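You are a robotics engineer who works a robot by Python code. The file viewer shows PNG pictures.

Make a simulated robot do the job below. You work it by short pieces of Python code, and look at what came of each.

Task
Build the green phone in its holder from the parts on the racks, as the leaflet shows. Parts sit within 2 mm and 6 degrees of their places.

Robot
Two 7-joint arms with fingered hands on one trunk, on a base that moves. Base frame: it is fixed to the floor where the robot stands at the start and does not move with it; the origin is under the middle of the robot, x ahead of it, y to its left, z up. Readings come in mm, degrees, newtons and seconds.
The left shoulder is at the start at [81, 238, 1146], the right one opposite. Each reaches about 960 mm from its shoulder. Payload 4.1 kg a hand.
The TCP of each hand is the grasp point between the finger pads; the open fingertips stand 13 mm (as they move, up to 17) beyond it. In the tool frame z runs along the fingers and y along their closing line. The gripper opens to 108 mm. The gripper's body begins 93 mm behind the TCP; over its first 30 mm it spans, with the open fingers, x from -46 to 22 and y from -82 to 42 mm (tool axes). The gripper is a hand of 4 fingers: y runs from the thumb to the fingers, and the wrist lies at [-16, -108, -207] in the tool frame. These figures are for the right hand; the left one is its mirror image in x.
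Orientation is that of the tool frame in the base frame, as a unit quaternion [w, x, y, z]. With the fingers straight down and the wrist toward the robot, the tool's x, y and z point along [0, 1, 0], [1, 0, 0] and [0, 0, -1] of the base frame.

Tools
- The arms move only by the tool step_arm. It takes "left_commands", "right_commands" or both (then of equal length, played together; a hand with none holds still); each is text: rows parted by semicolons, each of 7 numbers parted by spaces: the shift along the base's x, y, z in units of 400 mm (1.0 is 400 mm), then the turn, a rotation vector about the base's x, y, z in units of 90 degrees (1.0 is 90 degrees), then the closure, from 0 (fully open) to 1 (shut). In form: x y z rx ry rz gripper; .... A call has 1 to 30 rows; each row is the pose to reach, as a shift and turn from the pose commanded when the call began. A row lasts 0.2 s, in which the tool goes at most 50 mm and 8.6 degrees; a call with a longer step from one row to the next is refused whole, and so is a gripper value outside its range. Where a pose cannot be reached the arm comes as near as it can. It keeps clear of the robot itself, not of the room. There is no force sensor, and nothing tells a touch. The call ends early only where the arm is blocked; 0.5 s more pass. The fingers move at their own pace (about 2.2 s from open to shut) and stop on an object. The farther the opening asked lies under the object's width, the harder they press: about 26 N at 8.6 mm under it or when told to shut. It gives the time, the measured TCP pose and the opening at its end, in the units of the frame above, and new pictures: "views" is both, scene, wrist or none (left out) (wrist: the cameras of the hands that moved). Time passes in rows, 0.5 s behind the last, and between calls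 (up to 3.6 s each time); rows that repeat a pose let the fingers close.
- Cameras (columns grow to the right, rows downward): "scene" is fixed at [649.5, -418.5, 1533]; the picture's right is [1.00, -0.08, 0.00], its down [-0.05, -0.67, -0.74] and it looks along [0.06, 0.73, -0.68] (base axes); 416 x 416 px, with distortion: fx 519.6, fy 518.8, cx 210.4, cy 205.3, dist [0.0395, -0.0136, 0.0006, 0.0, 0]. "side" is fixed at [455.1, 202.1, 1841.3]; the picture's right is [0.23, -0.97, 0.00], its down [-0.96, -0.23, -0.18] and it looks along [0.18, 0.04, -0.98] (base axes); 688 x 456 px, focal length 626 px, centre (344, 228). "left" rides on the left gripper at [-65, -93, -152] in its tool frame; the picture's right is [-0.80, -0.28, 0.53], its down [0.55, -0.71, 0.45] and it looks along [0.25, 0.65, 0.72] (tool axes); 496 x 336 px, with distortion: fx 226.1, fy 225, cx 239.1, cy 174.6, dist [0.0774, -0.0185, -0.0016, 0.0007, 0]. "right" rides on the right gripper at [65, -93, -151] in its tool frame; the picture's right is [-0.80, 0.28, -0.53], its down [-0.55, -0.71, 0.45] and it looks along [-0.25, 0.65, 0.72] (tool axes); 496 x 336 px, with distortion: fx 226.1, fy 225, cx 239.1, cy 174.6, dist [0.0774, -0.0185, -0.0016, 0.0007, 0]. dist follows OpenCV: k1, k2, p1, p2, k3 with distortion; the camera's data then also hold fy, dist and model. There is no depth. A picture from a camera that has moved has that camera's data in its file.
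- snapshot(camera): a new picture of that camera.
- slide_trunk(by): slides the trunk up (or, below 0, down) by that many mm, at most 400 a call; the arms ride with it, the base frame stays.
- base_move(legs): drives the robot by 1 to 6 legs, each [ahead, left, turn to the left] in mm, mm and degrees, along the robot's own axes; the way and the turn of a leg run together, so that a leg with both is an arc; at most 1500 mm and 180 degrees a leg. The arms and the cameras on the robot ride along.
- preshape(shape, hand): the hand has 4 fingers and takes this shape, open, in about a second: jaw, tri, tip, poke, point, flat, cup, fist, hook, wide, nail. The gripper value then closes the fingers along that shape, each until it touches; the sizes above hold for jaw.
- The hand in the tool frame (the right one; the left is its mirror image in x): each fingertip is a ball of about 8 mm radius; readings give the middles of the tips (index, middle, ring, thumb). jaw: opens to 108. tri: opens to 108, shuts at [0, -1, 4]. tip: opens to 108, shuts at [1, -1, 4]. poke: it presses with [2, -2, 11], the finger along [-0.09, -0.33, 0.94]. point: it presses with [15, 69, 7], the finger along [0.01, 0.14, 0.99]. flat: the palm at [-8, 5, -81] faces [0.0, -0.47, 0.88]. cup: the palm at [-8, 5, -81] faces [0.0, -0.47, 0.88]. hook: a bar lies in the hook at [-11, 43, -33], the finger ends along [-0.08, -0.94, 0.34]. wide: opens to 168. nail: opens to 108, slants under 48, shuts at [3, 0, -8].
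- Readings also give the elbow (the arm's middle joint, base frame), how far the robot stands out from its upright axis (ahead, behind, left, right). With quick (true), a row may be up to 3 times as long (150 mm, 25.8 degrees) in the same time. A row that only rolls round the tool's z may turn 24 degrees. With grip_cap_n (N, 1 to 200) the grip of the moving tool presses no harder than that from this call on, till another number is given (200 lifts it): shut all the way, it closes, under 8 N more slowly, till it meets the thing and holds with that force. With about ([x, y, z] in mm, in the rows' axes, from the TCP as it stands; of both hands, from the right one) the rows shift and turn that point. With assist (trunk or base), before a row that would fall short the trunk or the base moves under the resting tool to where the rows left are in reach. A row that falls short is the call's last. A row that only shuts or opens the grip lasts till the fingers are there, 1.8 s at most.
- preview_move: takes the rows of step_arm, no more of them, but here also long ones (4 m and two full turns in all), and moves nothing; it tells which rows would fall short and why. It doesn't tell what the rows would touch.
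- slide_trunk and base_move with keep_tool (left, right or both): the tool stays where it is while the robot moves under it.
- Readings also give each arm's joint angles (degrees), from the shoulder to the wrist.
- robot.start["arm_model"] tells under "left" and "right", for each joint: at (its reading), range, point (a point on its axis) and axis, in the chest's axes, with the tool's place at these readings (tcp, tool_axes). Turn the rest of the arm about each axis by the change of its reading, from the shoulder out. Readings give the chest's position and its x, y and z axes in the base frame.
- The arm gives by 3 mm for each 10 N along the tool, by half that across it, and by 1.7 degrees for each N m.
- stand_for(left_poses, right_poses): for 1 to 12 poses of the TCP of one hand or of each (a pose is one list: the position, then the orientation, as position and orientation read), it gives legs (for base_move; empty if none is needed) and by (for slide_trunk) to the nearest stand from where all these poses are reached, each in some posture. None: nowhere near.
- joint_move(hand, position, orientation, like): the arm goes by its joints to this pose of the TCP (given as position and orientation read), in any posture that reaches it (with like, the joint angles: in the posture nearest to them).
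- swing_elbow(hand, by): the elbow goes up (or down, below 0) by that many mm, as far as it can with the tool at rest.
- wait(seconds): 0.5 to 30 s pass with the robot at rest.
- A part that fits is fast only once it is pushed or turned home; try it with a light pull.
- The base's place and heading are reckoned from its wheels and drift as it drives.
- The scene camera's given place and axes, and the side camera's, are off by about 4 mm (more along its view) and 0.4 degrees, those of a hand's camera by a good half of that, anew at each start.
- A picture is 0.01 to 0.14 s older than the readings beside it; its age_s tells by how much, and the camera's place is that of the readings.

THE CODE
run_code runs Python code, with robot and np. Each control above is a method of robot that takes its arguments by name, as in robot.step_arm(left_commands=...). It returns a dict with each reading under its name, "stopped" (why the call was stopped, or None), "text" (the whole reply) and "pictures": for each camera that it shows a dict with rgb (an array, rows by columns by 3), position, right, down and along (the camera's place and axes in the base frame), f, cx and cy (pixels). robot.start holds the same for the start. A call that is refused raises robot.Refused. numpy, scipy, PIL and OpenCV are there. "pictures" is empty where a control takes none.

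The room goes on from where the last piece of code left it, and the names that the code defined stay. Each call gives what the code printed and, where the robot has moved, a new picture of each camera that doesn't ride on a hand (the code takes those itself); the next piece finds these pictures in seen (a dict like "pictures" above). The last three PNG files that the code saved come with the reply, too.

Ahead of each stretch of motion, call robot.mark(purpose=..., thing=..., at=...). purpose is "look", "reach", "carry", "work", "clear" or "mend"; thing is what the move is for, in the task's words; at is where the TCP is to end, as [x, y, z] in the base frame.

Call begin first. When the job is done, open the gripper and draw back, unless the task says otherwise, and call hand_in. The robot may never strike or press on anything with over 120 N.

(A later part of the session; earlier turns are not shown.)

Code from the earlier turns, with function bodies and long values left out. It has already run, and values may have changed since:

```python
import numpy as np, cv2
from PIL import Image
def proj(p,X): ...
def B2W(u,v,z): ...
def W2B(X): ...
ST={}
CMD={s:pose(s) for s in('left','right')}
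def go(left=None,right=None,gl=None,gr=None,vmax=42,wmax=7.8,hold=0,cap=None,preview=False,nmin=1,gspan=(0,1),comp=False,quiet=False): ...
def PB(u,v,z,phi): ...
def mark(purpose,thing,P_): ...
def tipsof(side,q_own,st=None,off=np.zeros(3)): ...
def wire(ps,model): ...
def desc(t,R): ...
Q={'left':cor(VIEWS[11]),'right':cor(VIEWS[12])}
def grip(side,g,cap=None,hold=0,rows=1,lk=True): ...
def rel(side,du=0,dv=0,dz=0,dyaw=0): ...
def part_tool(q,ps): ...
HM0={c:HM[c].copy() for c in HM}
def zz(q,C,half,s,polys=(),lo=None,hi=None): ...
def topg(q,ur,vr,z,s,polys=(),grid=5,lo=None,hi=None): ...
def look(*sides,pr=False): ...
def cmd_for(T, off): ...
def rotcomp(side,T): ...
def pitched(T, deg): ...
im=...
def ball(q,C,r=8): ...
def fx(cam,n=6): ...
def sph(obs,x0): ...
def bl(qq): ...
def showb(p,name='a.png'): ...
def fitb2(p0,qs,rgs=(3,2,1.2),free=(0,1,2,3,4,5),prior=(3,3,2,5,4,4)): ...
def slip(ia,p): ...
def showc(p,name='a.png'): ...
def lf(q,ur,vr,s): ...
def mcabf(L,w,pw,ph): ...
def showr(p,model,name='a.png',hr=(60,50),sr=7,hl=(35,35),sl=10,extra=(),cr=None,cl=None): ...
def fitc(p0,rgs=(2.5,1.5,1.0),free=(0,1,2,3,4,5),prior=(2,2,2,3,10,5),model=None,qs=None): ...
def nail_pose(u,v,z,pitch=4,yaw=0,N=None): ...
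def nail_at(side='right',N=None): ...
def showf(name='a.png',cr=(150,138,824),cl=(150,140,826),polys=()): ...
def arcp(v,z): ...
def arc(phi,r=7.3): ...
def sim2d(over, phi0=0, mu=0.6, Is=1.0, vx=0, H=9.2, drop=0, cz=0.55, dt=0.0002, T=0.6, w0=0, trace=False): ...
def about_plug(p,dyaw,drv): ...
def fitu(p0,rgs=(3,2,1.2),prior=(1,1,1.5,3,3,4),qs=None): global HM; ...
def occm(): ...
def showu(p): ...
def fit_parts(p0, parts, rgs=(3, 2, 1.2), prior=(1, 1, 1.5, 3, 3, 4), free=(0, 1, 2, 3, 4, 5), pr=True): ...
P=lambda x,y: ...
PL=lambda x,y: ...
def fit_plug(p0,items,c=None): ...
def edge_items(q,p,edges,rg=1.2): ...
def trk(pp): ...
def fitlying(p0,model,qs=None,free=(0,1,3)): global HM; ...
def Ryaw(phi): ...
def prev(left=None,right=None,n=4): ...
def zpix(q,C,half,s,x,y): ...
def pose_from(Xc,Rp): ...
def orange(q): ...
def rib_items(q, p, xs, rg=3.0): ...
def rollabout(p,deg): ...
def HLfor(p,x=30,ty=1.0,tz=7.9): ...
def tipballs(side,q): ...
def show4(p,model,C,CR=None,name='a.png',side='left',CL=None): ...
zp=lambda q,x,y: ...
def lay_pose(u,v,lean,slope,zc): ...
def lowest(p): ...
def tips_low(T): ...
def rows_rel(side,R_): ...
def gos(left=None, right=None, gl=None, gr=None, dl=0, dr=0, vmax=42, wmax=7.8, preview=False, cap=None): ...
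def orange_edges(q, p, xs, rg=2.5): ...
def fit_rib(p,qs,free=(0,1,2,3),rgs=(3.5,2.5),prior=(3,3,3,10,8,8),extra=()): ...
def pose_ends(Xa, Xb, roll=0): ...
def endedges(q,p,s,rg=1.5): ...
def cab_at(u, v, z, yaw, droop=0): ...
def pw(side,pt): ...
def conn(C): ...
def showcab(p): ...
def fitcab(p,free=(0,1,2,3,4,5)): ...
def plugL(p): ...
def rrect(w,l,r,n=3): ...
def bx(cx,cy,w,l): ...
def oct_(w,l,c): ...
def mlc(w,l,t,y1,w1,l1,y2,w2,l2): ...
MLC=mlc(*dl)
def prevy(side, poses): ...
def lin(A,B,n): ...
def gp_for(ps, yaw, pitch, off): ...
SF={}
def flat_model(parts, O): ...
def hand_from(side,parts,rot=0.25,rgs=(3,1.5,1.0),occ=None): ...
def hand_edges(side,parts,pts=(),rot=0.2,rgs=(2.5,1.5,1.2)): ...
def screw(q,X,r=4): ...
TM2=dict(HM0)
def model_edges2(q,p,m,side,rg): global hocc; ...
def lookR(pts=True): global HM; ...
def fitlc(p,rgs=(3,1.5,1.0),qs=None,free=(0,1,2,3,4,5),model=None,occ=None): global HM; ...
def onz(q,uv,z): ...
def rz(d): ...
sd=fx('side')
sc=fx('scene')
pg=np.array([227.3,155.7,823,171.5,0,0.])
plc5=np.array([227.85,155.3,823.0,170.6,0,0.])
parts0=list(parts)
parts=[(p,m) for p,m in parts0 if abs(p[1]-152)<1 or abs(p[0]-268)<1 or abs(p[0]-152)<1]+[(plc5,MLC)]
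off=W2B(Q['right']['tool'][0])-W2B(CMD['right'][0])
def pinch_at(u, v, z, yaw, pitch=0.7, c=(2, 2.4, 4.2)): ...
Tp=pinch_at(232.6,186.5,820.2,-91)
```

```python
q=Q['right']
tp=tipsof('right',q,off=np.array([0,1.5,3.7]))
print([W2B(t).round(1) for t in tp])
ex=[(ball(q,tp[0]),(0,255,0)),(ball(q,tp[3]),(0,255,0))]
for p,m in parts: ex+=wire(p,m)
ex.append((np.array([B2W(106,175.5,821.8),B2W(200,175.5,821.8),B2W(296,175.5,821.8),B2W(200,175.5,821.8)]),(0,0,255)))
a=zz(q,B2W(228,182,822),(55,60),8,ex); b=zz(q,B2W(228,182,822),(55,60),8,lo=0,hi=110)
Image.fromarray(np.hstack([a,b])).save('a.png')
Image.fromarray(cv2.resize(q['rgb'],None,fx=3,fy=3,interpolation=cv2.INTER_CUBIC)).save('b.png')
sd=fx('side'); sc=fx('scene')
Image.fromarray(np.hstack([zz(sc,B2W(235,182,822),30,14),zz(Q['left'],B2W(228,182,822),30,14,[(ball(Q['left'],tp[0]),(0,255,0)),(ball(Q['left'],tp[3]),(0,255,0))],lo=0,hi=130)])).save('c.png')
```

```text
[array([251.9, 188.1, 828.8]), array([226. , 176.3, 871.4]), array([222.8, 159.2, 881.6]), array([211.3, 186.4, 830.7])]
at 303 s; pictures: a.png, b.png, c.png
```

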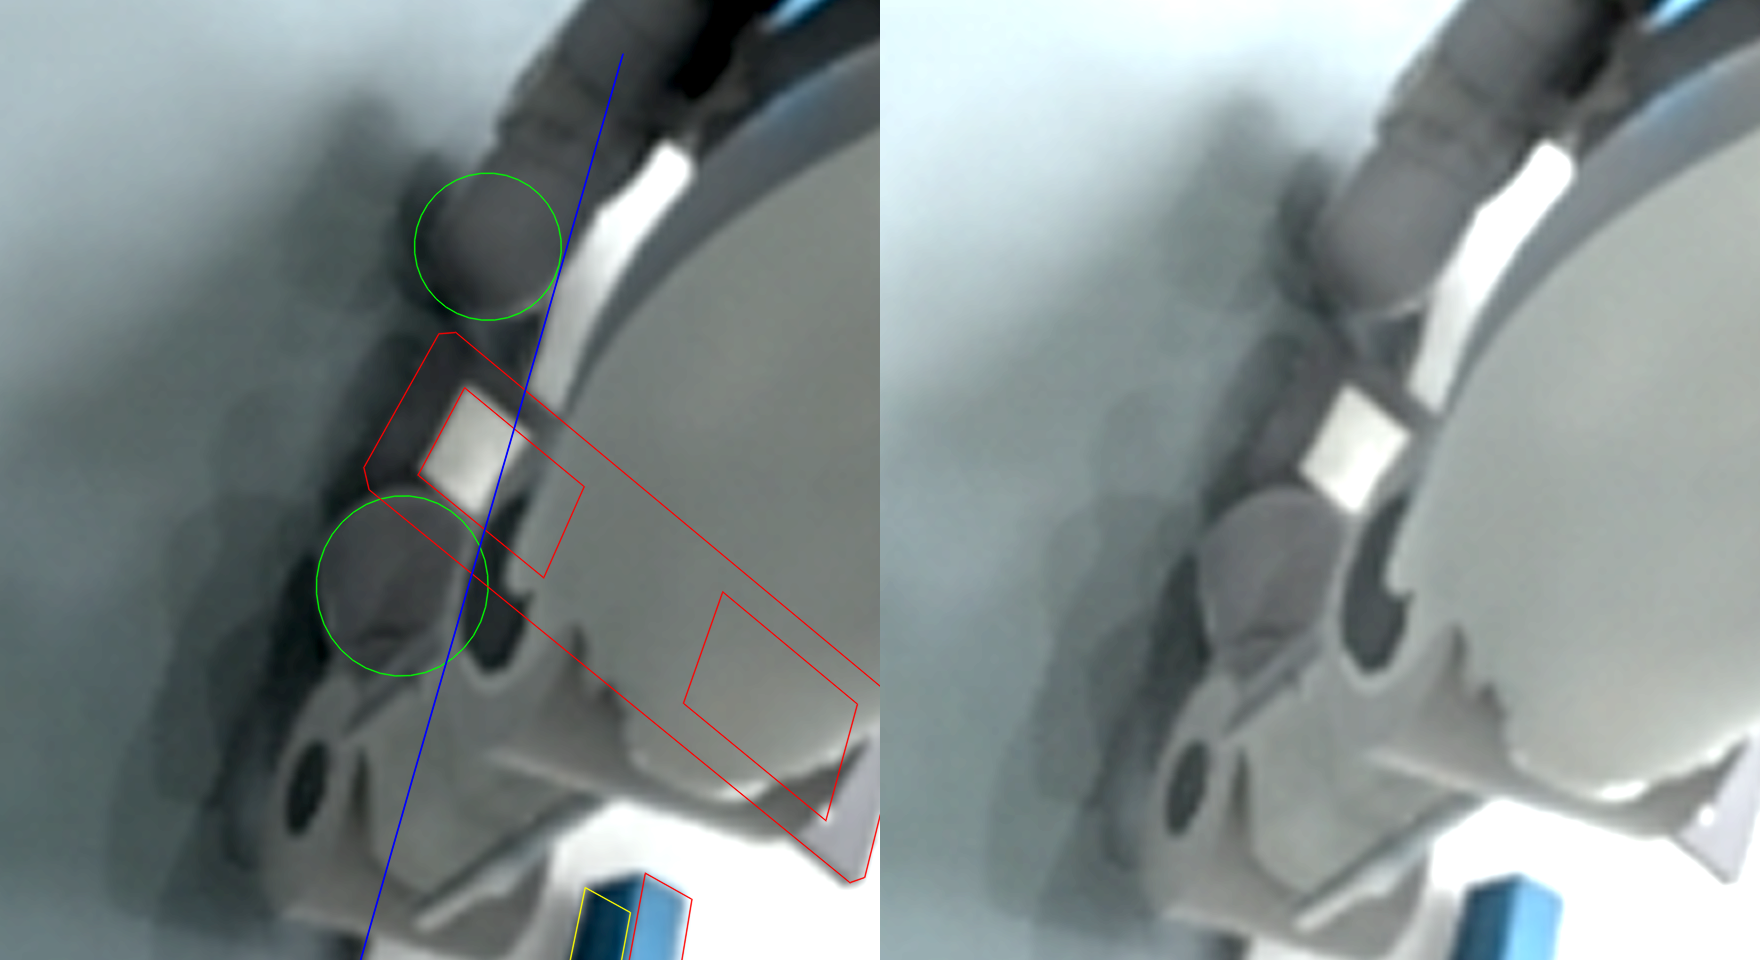

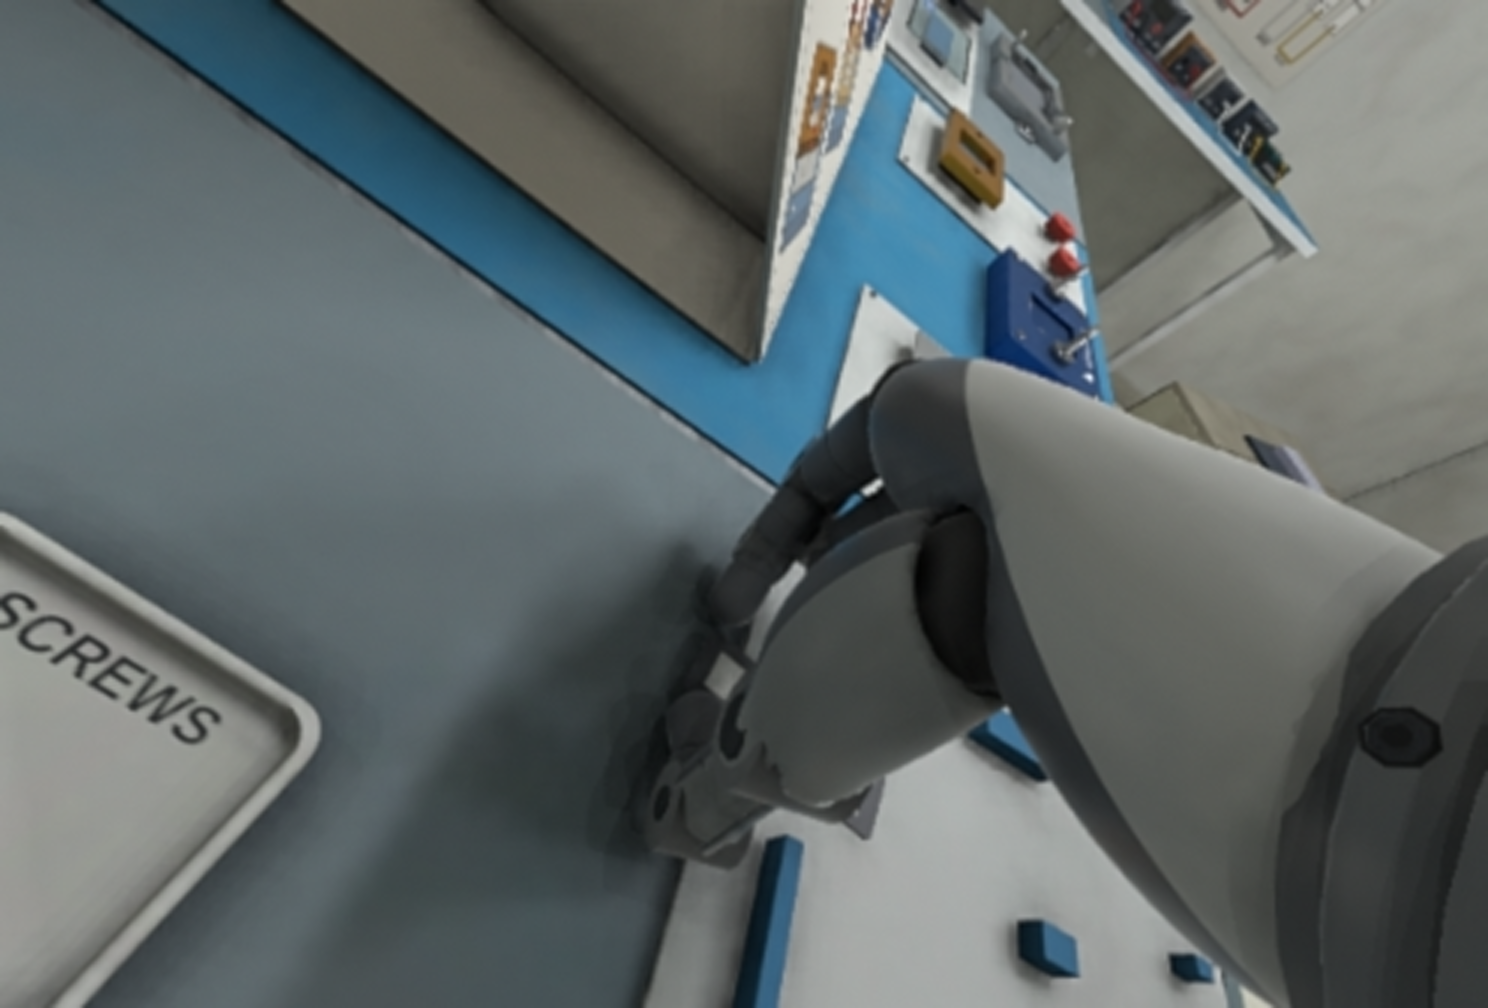

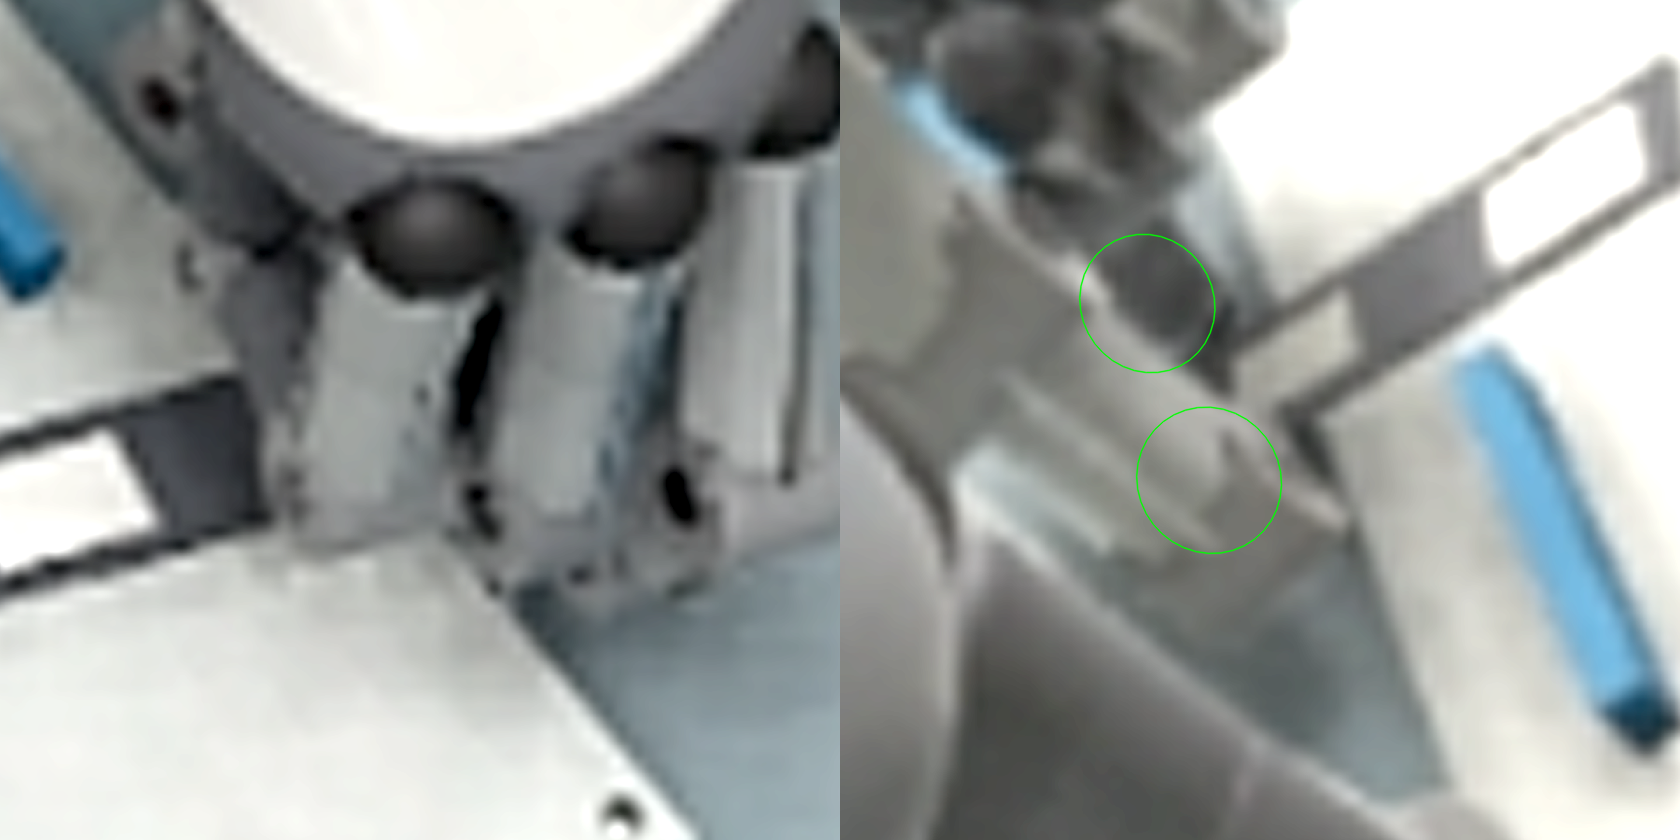

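```python
print({k:(np.round(v[0],1) if isinstance(v,(tuple,list)) else np.round(v,1)) for k,v in SF.items()})
print([np.round(np.array(m[0][0]),1).tolist() for p,m in parts0])
```

```text
{'a': array([152. ,  59. , 831.4,   0.2,   0. ,   0. ]), 'cab': array([168.8, 152. , 831.3,   0. ,   0. ,   0. ]), 'b': array([268. ,  69.2, 831.3,   1. ,   0. ,   0. ]), 'c': array([144. ,  -8.1, 831.2,   0. ,   0. ,   0. ]), 'd': array([186.2,  -8. , 831.2,   0. ,   0. ,   0. ]), 'lc': array([209.1,  59.2, 831.3,   0. ,   0. ,   0. ])}
[[[-4.7, -6.8], [4.7, -6.8], [4.7, 6.8], [-4.7, 6.8]], [[-29.5, -2.8], [29.5, -2.8], [29.5, 2.8], [-29.5, 2.8]], [[-5.4, -16.7], [5.4, -16.7], [5.4, 16.7], [-5.4, 16.7]], [[-3.6, -3.6], [3.6, -3.6], [3.6, 3.6], [-3.6, 3.6]]]
at 303 s; pictures: none, as the robot has not moved
```

```python
def sm(a,b): return [([(-a,-b),(a,-b),(a,b),(-a,b)],-9.4,0)]
print(parts0[0][1][0][1:])
SM={'a':parts0[0][1],'cab':parts0[1][1],'b':parts0[2][1],'c':parts0[3][1],'d':parts0[3][1],'lc':[(parts0[0][1][0][0],)+tuple(parts0[0][1][0][1:])]}
stands=[(SF[k],SM[k]) for k in SM]
parts=stands+[(plc5,MLC)]
HM=TM2
hand_edges('right',parts,rgs=(2.5,1.5,1.2)); HM=HM0
q=Q['right']; ex=[]
for p,m in parts: ex+=wire(p,m)
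ex.append((np.array([B2W(106,175.5,821.8),B2W(200,175.5,821.8),B2W(296,175.5,821.8),B2W(200,175.5,821.8)]),(0,0,255)))
im=cv2.resize(q['rgb'][170:336,200:440],None,fx=7,fy=7,interpolation=cv2.INTER_CUBIC)
for pl,col in ex:
    uv=(proj(q,pl)-[200,170]+0.5)*7-0.5
    cv2.polylines(im,[np.round(uv*16).astype(np.int32)],True,col,1,cv2.LINE_AA,4)
Image.fromarray(im).save('a.png')
```

```text
(-9.2, 0)
Traceback (most recent call last):
  File "code331", line 7, in <module>
    hand_edges('right',parts,rgs=(2.5,1.5,1.2)); HM=HM0
    ~~~~~~~~~~^^^^^^^^^^^^^^^^^^^^^^^^^^^^^^^^^
  File "code303", line 20, in hand_edges
    q=cor(pv,dv=x); E=sum([model_edges(q,p,m,side,rg) for p,m in parts],[])
                           ~~~~~~~~~~~^^^^^^^^^^^^^^^
  File "code304", line 8, in model_edges2
    try: return model_edges0(q,p,m,side,rg)
                ~~~~~~~~~~~~^^^^^^^^^^^^^^^
  File "code303", line 3, in model_edges
    out=[]; R=Rpart(*p[3:6]); Cc=R.T@(q['position']-B2W(*p[:3]))
              ~~~~~^^^^^^^^^
TypeError: Rpart() missing 1 required positional argument: 'yaw'
at 303 s; pictures: none, as the robot has not moved
```

```python
HM=HM0
print({k:type(v) for k,v in SF.items()})
stands=[(np.array(SF[k][0] if isinstance(SF[k],(tuple,list)) else SF[k],float),SM[k]) for k in SM]
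parts=stands+[(plc5,MLC)]
HM=TM2
try: hand_edges('right',parts,rgs=(2.5,1.5,1.2))
finally: HM=HM0
def crp(q,x0,x1,y0,y1,s,ex):
    im=cv2.resize(q['rgb'][y0:y1,x0:x1],None,fx=s,fy=s,interpolation=cv2.INTER_CUBIC)
    for pl,col in ex:
        uv=(proj(q,pl)-[x0,y0]+0.5)*s-0.5
        if np.abs(uv).max()<1e4: cv2.polylines(im,[np.round(uv*16).astype(np.int32)],True,col,1,cv2.LINE_AA,4)
    return im
q=Q['right']; ex=[]
for p,m in parts: ex+=wire(p,m)
edge=(np.array([B2W(u,175.5,821.8) for u in list(range(106,297,10))+list(range(296,105,-10))]),(0,0,255))
Image.fromarray(crp(q,200,440,170,336,7,ex+[edge])).save('a.png')
```

```text
{'a': <class 'tuple'>, 'cab': <class 'tuple'>, 'b': <class 'tuple'>, 'c': <class 'tuple'>, 'd': <class 'tuple'>, 'lc': <class 'tuple'>}
right [230.09, 186.29, 824.9] yaw -90.70 tilt 0.26 -0.77 true-cmd [-4.8  2.8 -0.1] n 10 sd [0.5 0.5 0.8] res [1.4, -0.4, 0.1, 0.1, 0.8, 0.2, 1.1, -0.1, 0.4, -0.5]
at 303 s; pictures: a.png
```

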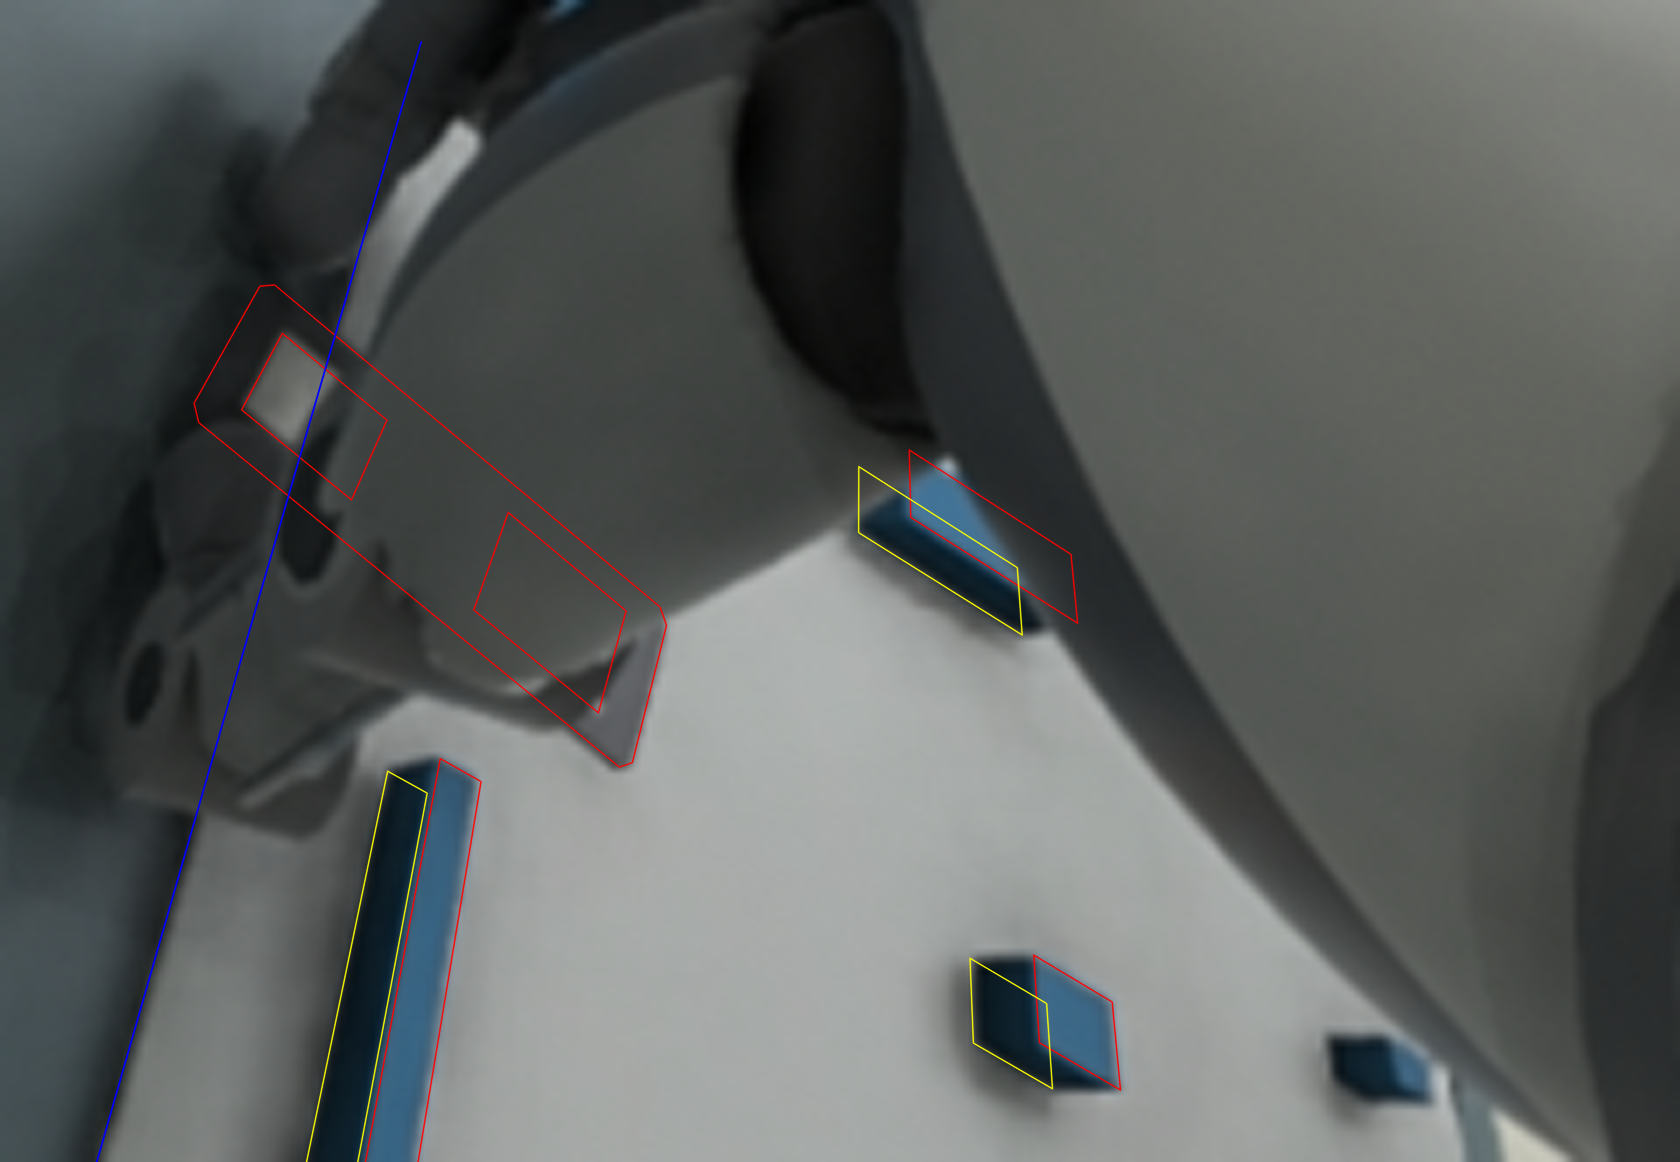

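```python
r=go(right=[rel('right',0.2,-5.6,-1.7,-4)],nmin=3,quiet=True); print(ST['stopped'])
lookR(False); q=Q['right']
tp=tipsof('right',q,off=np.array([0,1.5,3.7])); print([W2B(t).round(1) for t in tp[[0,3]]])
Image.fromarray(crp(q,200,440,170,336,7,ex+[edge,(ball(q,tp[0]),(0,255,0)),(ball(q,tp[3]),(0,255,0))])).save('a.png')
```

```text
None
raw [231.22, 179.14, 822.8] yaw -94.72 tilt 0.16 -0.78 24.4 [2.1, 20.4, -7.2] [-0.1, -20.1, -9.6]
right [229.92, 182.23, 824.37] yaw -94.41 tilt 0.17 -0.75 true-cmd [-5.2  4.3  1.1] n 8 sd [0.5 0.5 0.8] res [1.3, -0.6, 0.5, -0.1, 1.5, -0.6, 0.7, 0.0]
right [229.85, 182.25, 824.36] yaw -94.39 tilt 0.16 -0.75 true-cmd [-5.2  4.4  1.1] n 8 sd [0.5 0.5 0.8] res [1.3, -0.6, 0.5, -0.0, 1.6, -0.6, 0.7, 0.0]
[array([251.8, 182.7, 828.1]), array([211.2, 183.6, 830. ])]
at 304 s; pictures: scene, side, a.png
```

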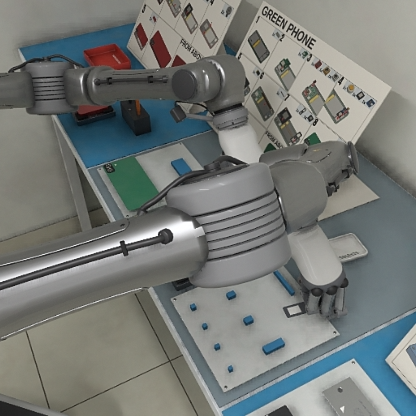

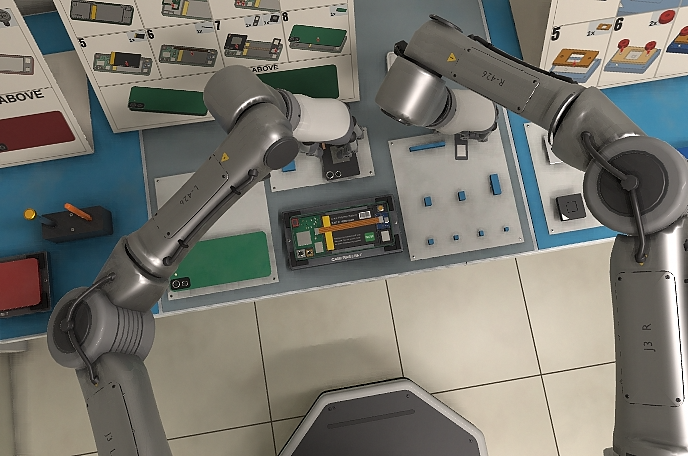

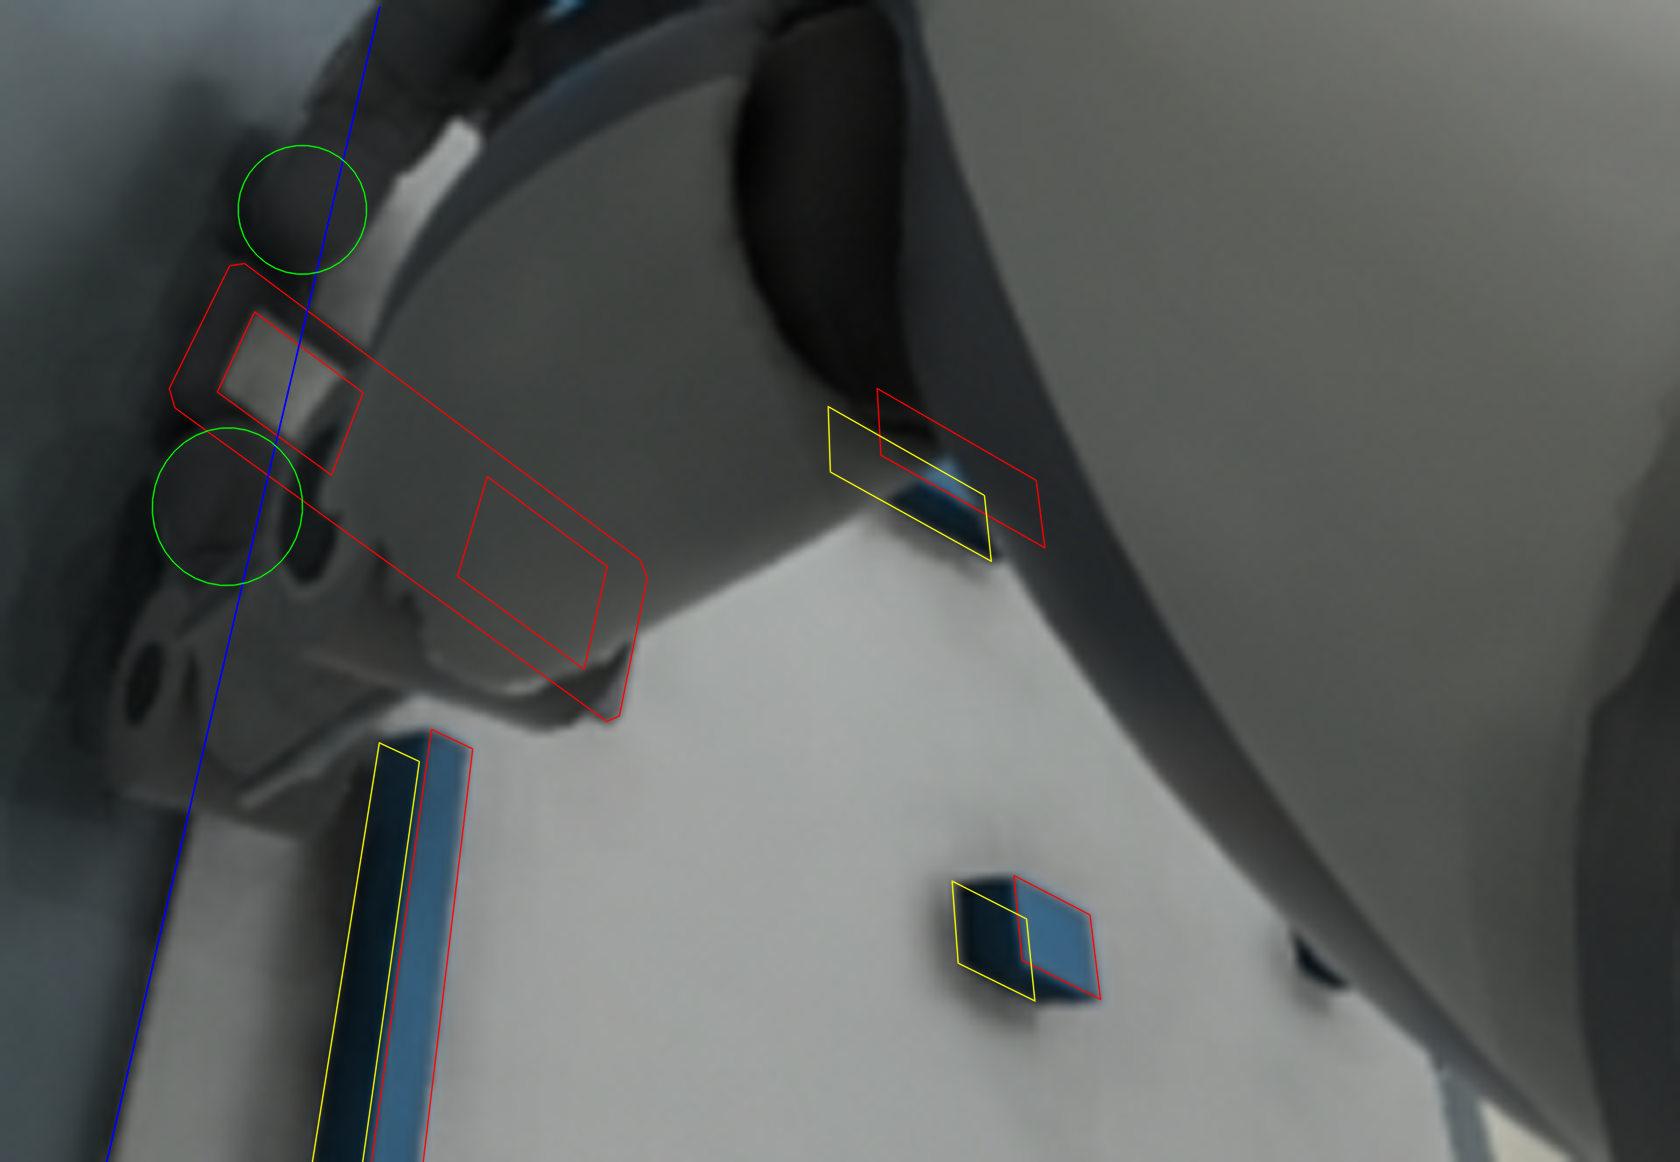

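```python
r=go(right=[rel('right',0.2,-1.4,-1.3,0)],nmin=2,quiet=True); print(ST['stopped'])
lookR(False); q=Q['right']
tp=tipsof('right',q,off=np.array([0,1.5,3.7])); print([W2B(t).round(1) for t in tp[[0,3]]])
z_=W2B(q['tool'][0])[2]
if z_<823.9:
    grip('right',1.0,cap=5,lk=False); look('left'); 
    print(ST['right_opening'],ST['right_fingertips'])
    parts=stands; lookR(False)
    showr(plc5,MLC,hr=(110,75),sr=4,hl=(45,30),sl=10,cr=(231,175,822),cl=(231,165,822))
```

```text
None
raw [231.79, 179.26, 823.4] yaw -94.71 tilt 0.31 -0.83 24.9 [2.0, 18.9, -7.9] [-0.1, -20.1, -9.6]
right [230.35, 181.94, 824.09] yaw -94.57 tilt 0.34 -0.80 true-cmd [-4.9  5.5  2.1] n 8 sd [0.4 0.5 0.8] res [1.1, -0.4, 0.4, -0.0, 1.4, -0.3, 0.8, -0.1]
right [230.35, 181.96, 824.08] yaw -94.56 tilt 0.33 -0.80 true-cmd [-4.9  5.5  2.1] n 8 sd [0.4 0.5 0.8] res [1.0, -0.4, 0.4, -0.1, 1.3, -0.5, 0.8, -0.1]
[array([250.8, 182.3, 828.6]), array([211.7, 183.3, 829.7])]
at 305 s; pictures: scene, side
```

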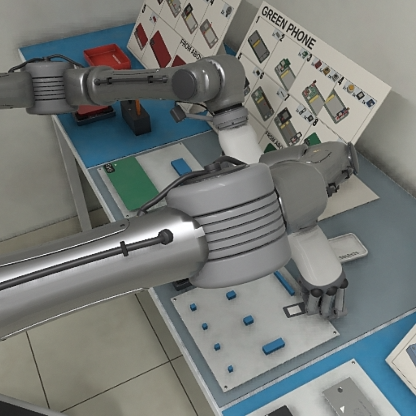

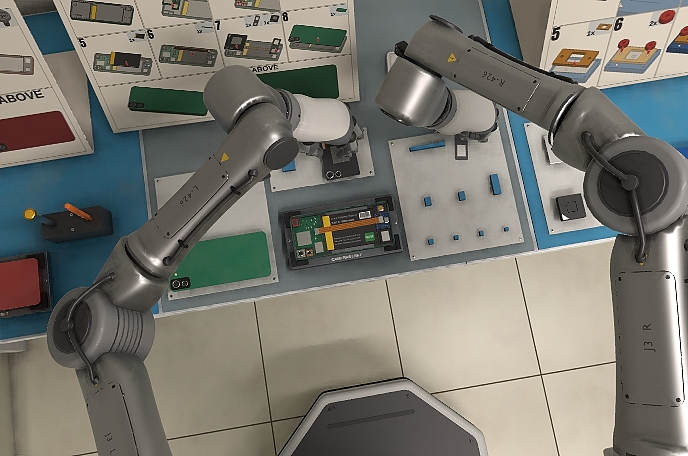

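```python
grip('right',1.0,cap=5,lk=False); look('left')
print(ST['right_opening'],ST['right_fingertips'])
parts=stands; lookR(False)
showr(plc5,MLC,hr=(110,75),sr=4,hl=(45,30),sl=10,cr=(231,175,822),cl=(231,165,822))
```

```text
#352 left [3.56, 158.41, 875.69] yaw -89.58 tilt 0.21 0.22 | true-cmd [-1.44, -1.59, 1.69] open 18.8 [-8.7, 17.4, 4.2] [1.1, -18.6, 3.2] [n 32 med 0.04 sd 0.31 ph [0.4, 0.15, 0.21]]
15.0 [[2.1, 15.6, -7.5], [-9.2, -4.5, -56.0], [-27.1, -7.3, -65.1], [1.4, -15.1, -9.0]]
raw [233.04, 180.49, 822.85] yaw -94.66 tilt 0.27 -0.83 15.0 [2.1, 15.6, -7.5] [1.4, -15.1, -9.0]
right [230.03, 180.28, 823.46] yaw -94.59 tilt 0.24 -0.84 true-cmd [-5.3  3.8  1.5] n 6 sd [0.6 0.9 1.2] res [0.1, -0.3, 0.9, 0.3, 1.3, -0.1]
right [230.05, 180.27, 823.44] yaw -94.59 tilt 0.24 -0.84 true-cmd [-5.2  3.8  1.5] n 6 sd [0.6 1.  1.2] res [0.1, -0.3, 1.0, 0.1, 1.4, -0.2]
at 306 s; pictures: scene, side, a.png
```

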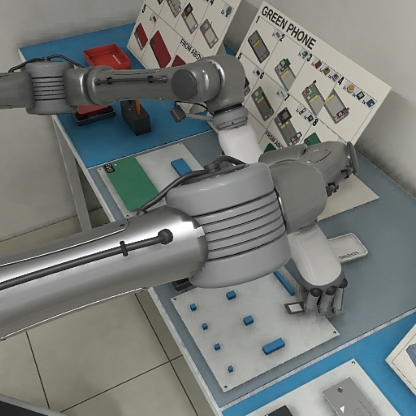

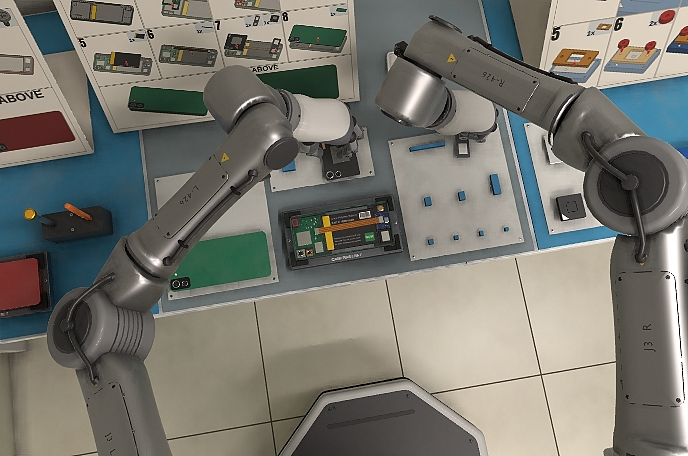

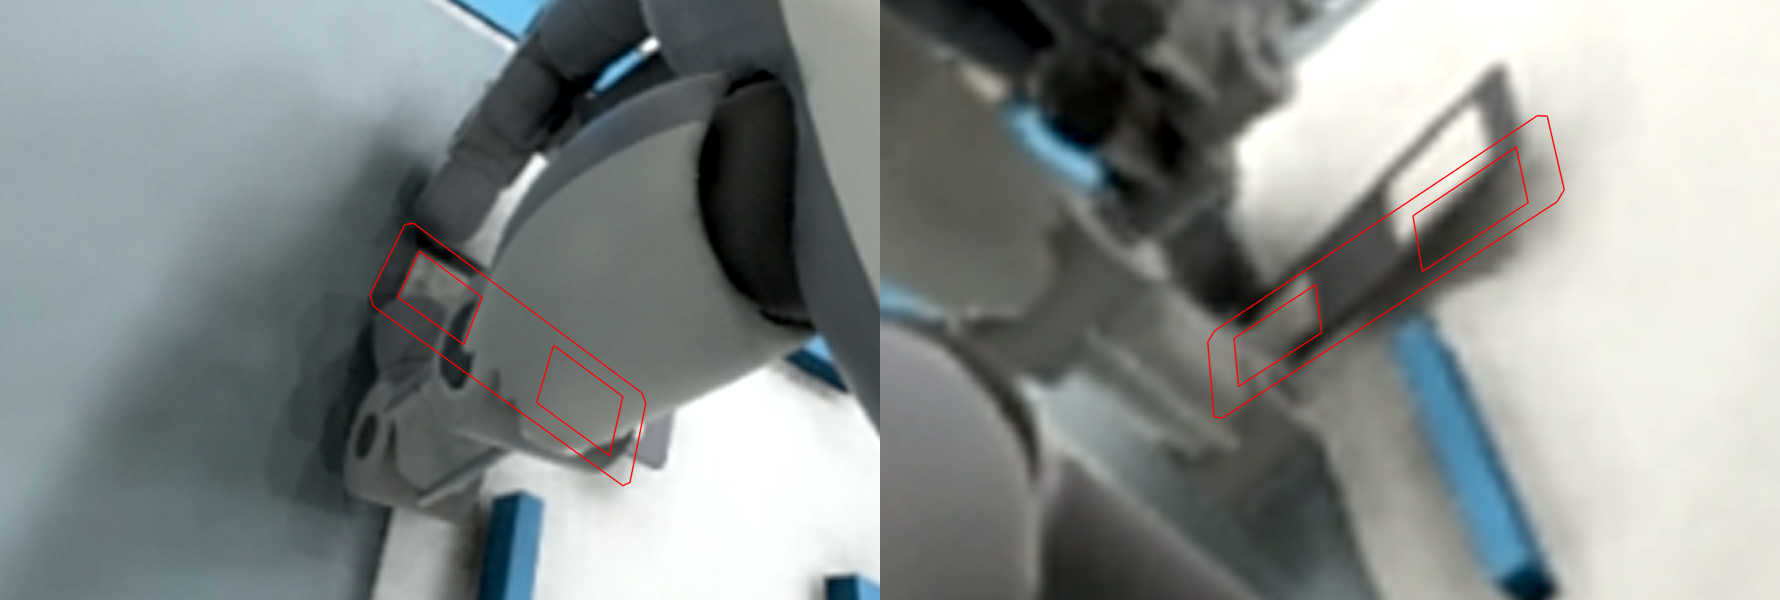

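```python
pt_=fitlc(np.array([230,156,826.5,174,-11.5,0]),qs=[Q['left'],fx('side'),fx('scene')],rgs=(3,2,1.2))
def bd(side='right'):
    f=np.array(ST[side+'_fingertips']); return round(float(np.linalg.norm(f[0]-f[3])),2),ST[side+'_opening'],f[0].tolist(),f[3].tolist(),W2B(np.array(ST[side+'_position'])).round(1).tolist()
print(bd())
mark('carry','lower cover',PB(72,5,848,90.3))
rows_rel('right',[(0,0.3*i,0.5*i,1.0) for i in range(1,5)]); print(bd())
```

```text
pose [229.01, 155.14, 827.19, 172.03, -10.94, -0.5] dims [] sd [0.06, 0.06, 0.06, 0.17, 0.16, 0.3] | n,med px [(352, 199, 0.13), (None, 168, 0.24), (None, 186, 0.13)]
(30.74, 15.0, [2.1, 15.6, -7.5], [1.4, -15.1, -9.0], [231.9, 177.5, 824.3])
(28.53, 13.3, [2.0, 13.4, -7.9], [1.4, -15.1, -9.0], [233.7, 176.9, 825.0])
at 307 s; pictures: scene, side
```

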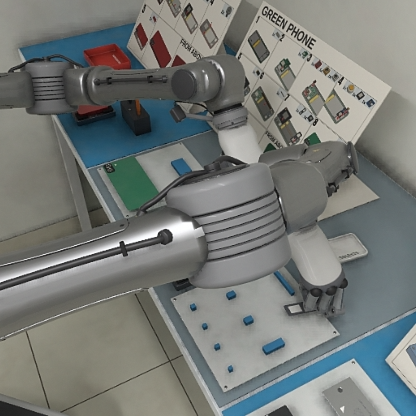

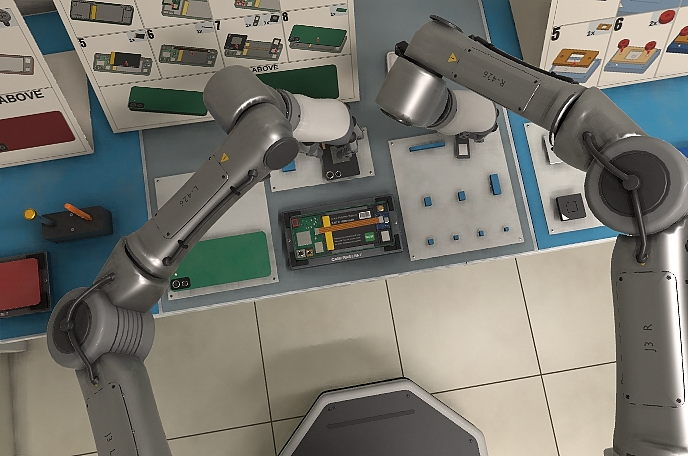

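```python
look('left'); lookR(False)
sd=fx('side'); sc=fx('scene')
pt_=fitlc(pt_,qs=[Q['left'],sd,sc],rgs=(3,2,1.2))
a,Rp=part_tool(Q['right'],pt_); print(a.round(2),(a+Rp@[0,-27,0]).round(2))
showr(pt_,MLC,hr=(110,75),sr=4,hl=(45,30),sl=10,cr=(231,175,822),cl=(231,165,822))
```

```text
#354 left [3.45, 158.34, 875.6] yaw -89.58 tilt 0.19 0.21 | true-cmd [-1.55, -1.66, 1.6] open 18.8 [-8.7, 17.4, 4.2] [1.1, -18.6, 3.2] [n 32 med 0.07 sd 0.31 ph [0.4, -0.15, 0.05]]
raw [232.87, 177.92, 824.64] yaw -94.77 tilt 0.12 -0.78 13.3 [2.0, 13.4, -7.9] [1.4, -15.1, -9.0]
right [230.89, 179.4, 823.57] yaw -94.64 tilt 0.10 -0.78 true-cmd [-4.4  1.7 -0.4] n 6 sd [0.6 0.9 1.1] res [0.1, -0.5, 0.8, 0.4, 1.5, -0.2]
right [230.82, 179.5, 823.67] yaw -94.63 tilt 0.10 -0.78 true-cmd [-4.5  1.8 -0.3] n 6 sd [0.6 0.9 1.1] res [0.1, -0.5, 0.7, 0.5, 1.5, -0.1]
pose [229.88, 154.46, 825.86, 170.95, -8.81, -0.2] dims [] sd [0.06, 0.06, 0.06, 0.18, 0.17, 0.3] | n,med px [(354, 196, 0.13), (None, 180, 0.15), (None, 189, 0.17)]
[-25.    1.1  -2.2] [1.6 3.2 1.9]
at 307 s; pictures: a.png
```

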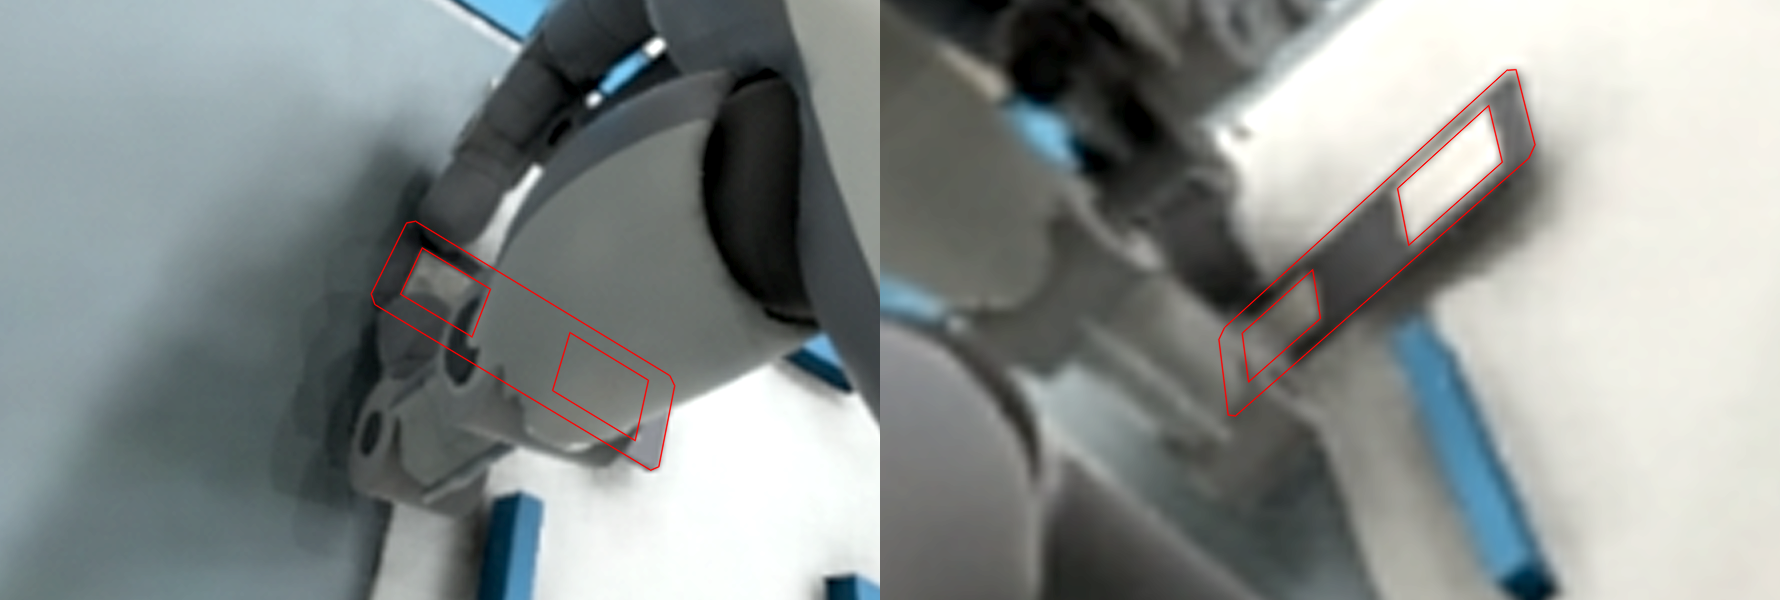

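```python
rows_rel('right',[(0,0,z,1.0) for z in (0.5,1.0,1.6,2.3,3.1,4.0)]); print(bd())
look('left'); lookR(False)
sd=fx('side'); sc=fx('scene')
cands=[]
for g in [pw('right',(a,Rp)),np.r_[230,155,824.2,171,2,0]]:
    cands.append(fitlc(g,qs=[Q['left'],sd,sc],rgs=(3,2,1.2)))
pt_=cands[0]
a,Rp=part_tool(Q['right'],pt_); print(a.round(2),(a+Rp@[0,-27,0]).round(2))
showr(pt_,MLC,hr=(110,75),sr=4,hl=(45,30),sl=10,cr=(231,175,822),cl=(231,165,822))
```

```text
(28.09, 11.1, [2.1, 14.0, -7.0], [1.2, -14.0, -9.1], [233.8, 176.8, 827.6])
#356 left [3.5, 158.44, 875.73] yaw -89.58 tilt 0.20 0.20 | true-cmd [-1.5, -1.56, 1.73] open 18.8 [-8.7, 17.4, 4.2] [1.1, -18.6, 3.2] [n 34 med 0.05 sd 0.31 ph [0.4, 0.15, 0.21]]
raw [234.52, 177.42, 826.23] yaw -94.73 tilt 0.13 -0.77 11.1 [2.1, 14.0, -7.0] [1.2, -14.0, -9.1]
right [231.44, 178.91, 826.57] yaw -94.61 tilt 0.08 -0.78 true-cmd [-3.9  1.2 -1.4] n 6 sd [0.6 0.9 1.2] res [0.0, -0.5, 0.9, 0.3, 1.2, -0.3]
right [231.47, 178.89, 826.55] yaw -94.62 tilt 0.08 -0.78 true-cmd [-3.8  1.2 -1.4] n 6 sd [0.5 0.9 1.1] res [0.0, -0.5, 0.8, 0.3, 1.1, -0.2]
pose [232.75, 153.61, 828.0, 169.11, -6.71, 2.4] dims [] sd [0.05, 0.06, 0.05, 0.16, 0.15, 0.27] | n,med px [(356, 186, 0.12), (None, 195, 0.25), (None, 202, 0.13)]
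pose [231.04, 156.54, 824.19, 161.06, 4.38, -0.39] dims [] sd [0.06, 0.09, 0.08, 0.19, 0.29, 0.39] | n,med px [(356, 123, 0.47), (None, 143, 0.48), (None, 190, 0.14)]
[-25.1   3.3  -1.5] [1.5 6.2 1.9]
at 309 s; pictures: scene, side, a.png
```

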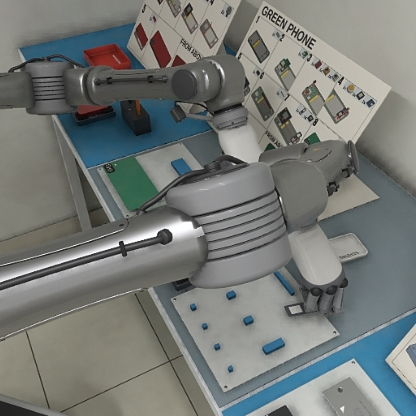

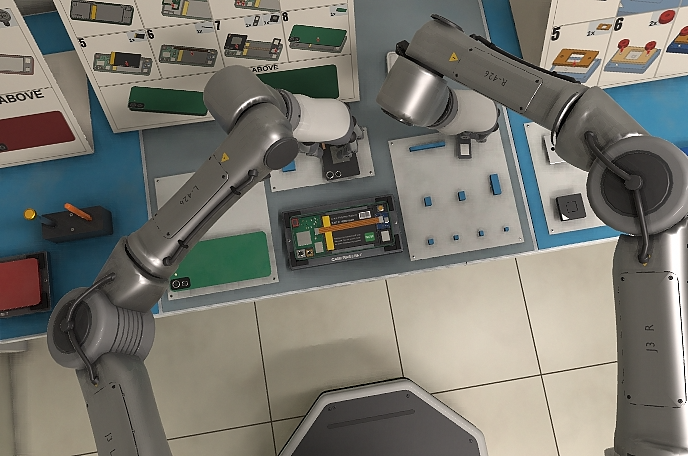

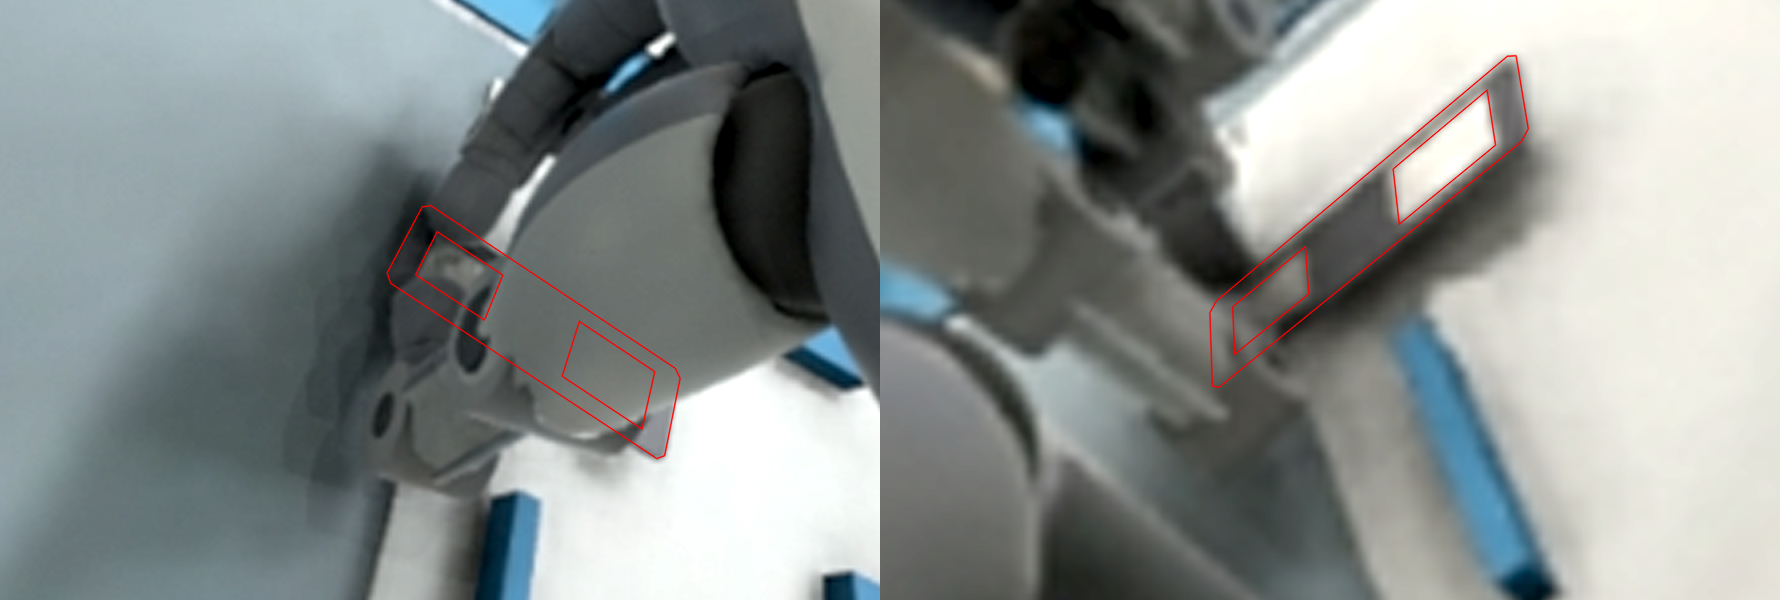

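```python
q=Q['right']; tp=tipsof('right',q,off=np.array([0,1.5,3.7]))
exq=lambda q,p:wire(p,MLC)+[(ball(q,tp[0]),(0,255,0)),(ball(q,tp[3]),(0,255,0))]
C=B2W(236,180,825)
Image.fromarray(np.hstack([zz(q,C,30,15,exq(q,pt_),lo=0,hi=120),zz(q,C,30,15,lo=0,hi=120)])).save('a.png')
Image.fromarray(np.hstack([zz(sd,B2W(*pt_[:3]),25,16,wire(pt_,MLC)),zz(sc,B2W(*pt_[:3]),25,16,wire(pt_,MLC))])).save('b.png')
ql=Q['left']
Image.fromarray(np.hstack([zz(ql,B2W(234,165,826),28,16,exq(ql,pt_),lo=0,hi=140),zz(ql,B2W(234,165,826),28,16,lo=0,hi=140)])).save('c.png')
```

```text
at 309 s; pictures: a.png, b.png, c.png
```

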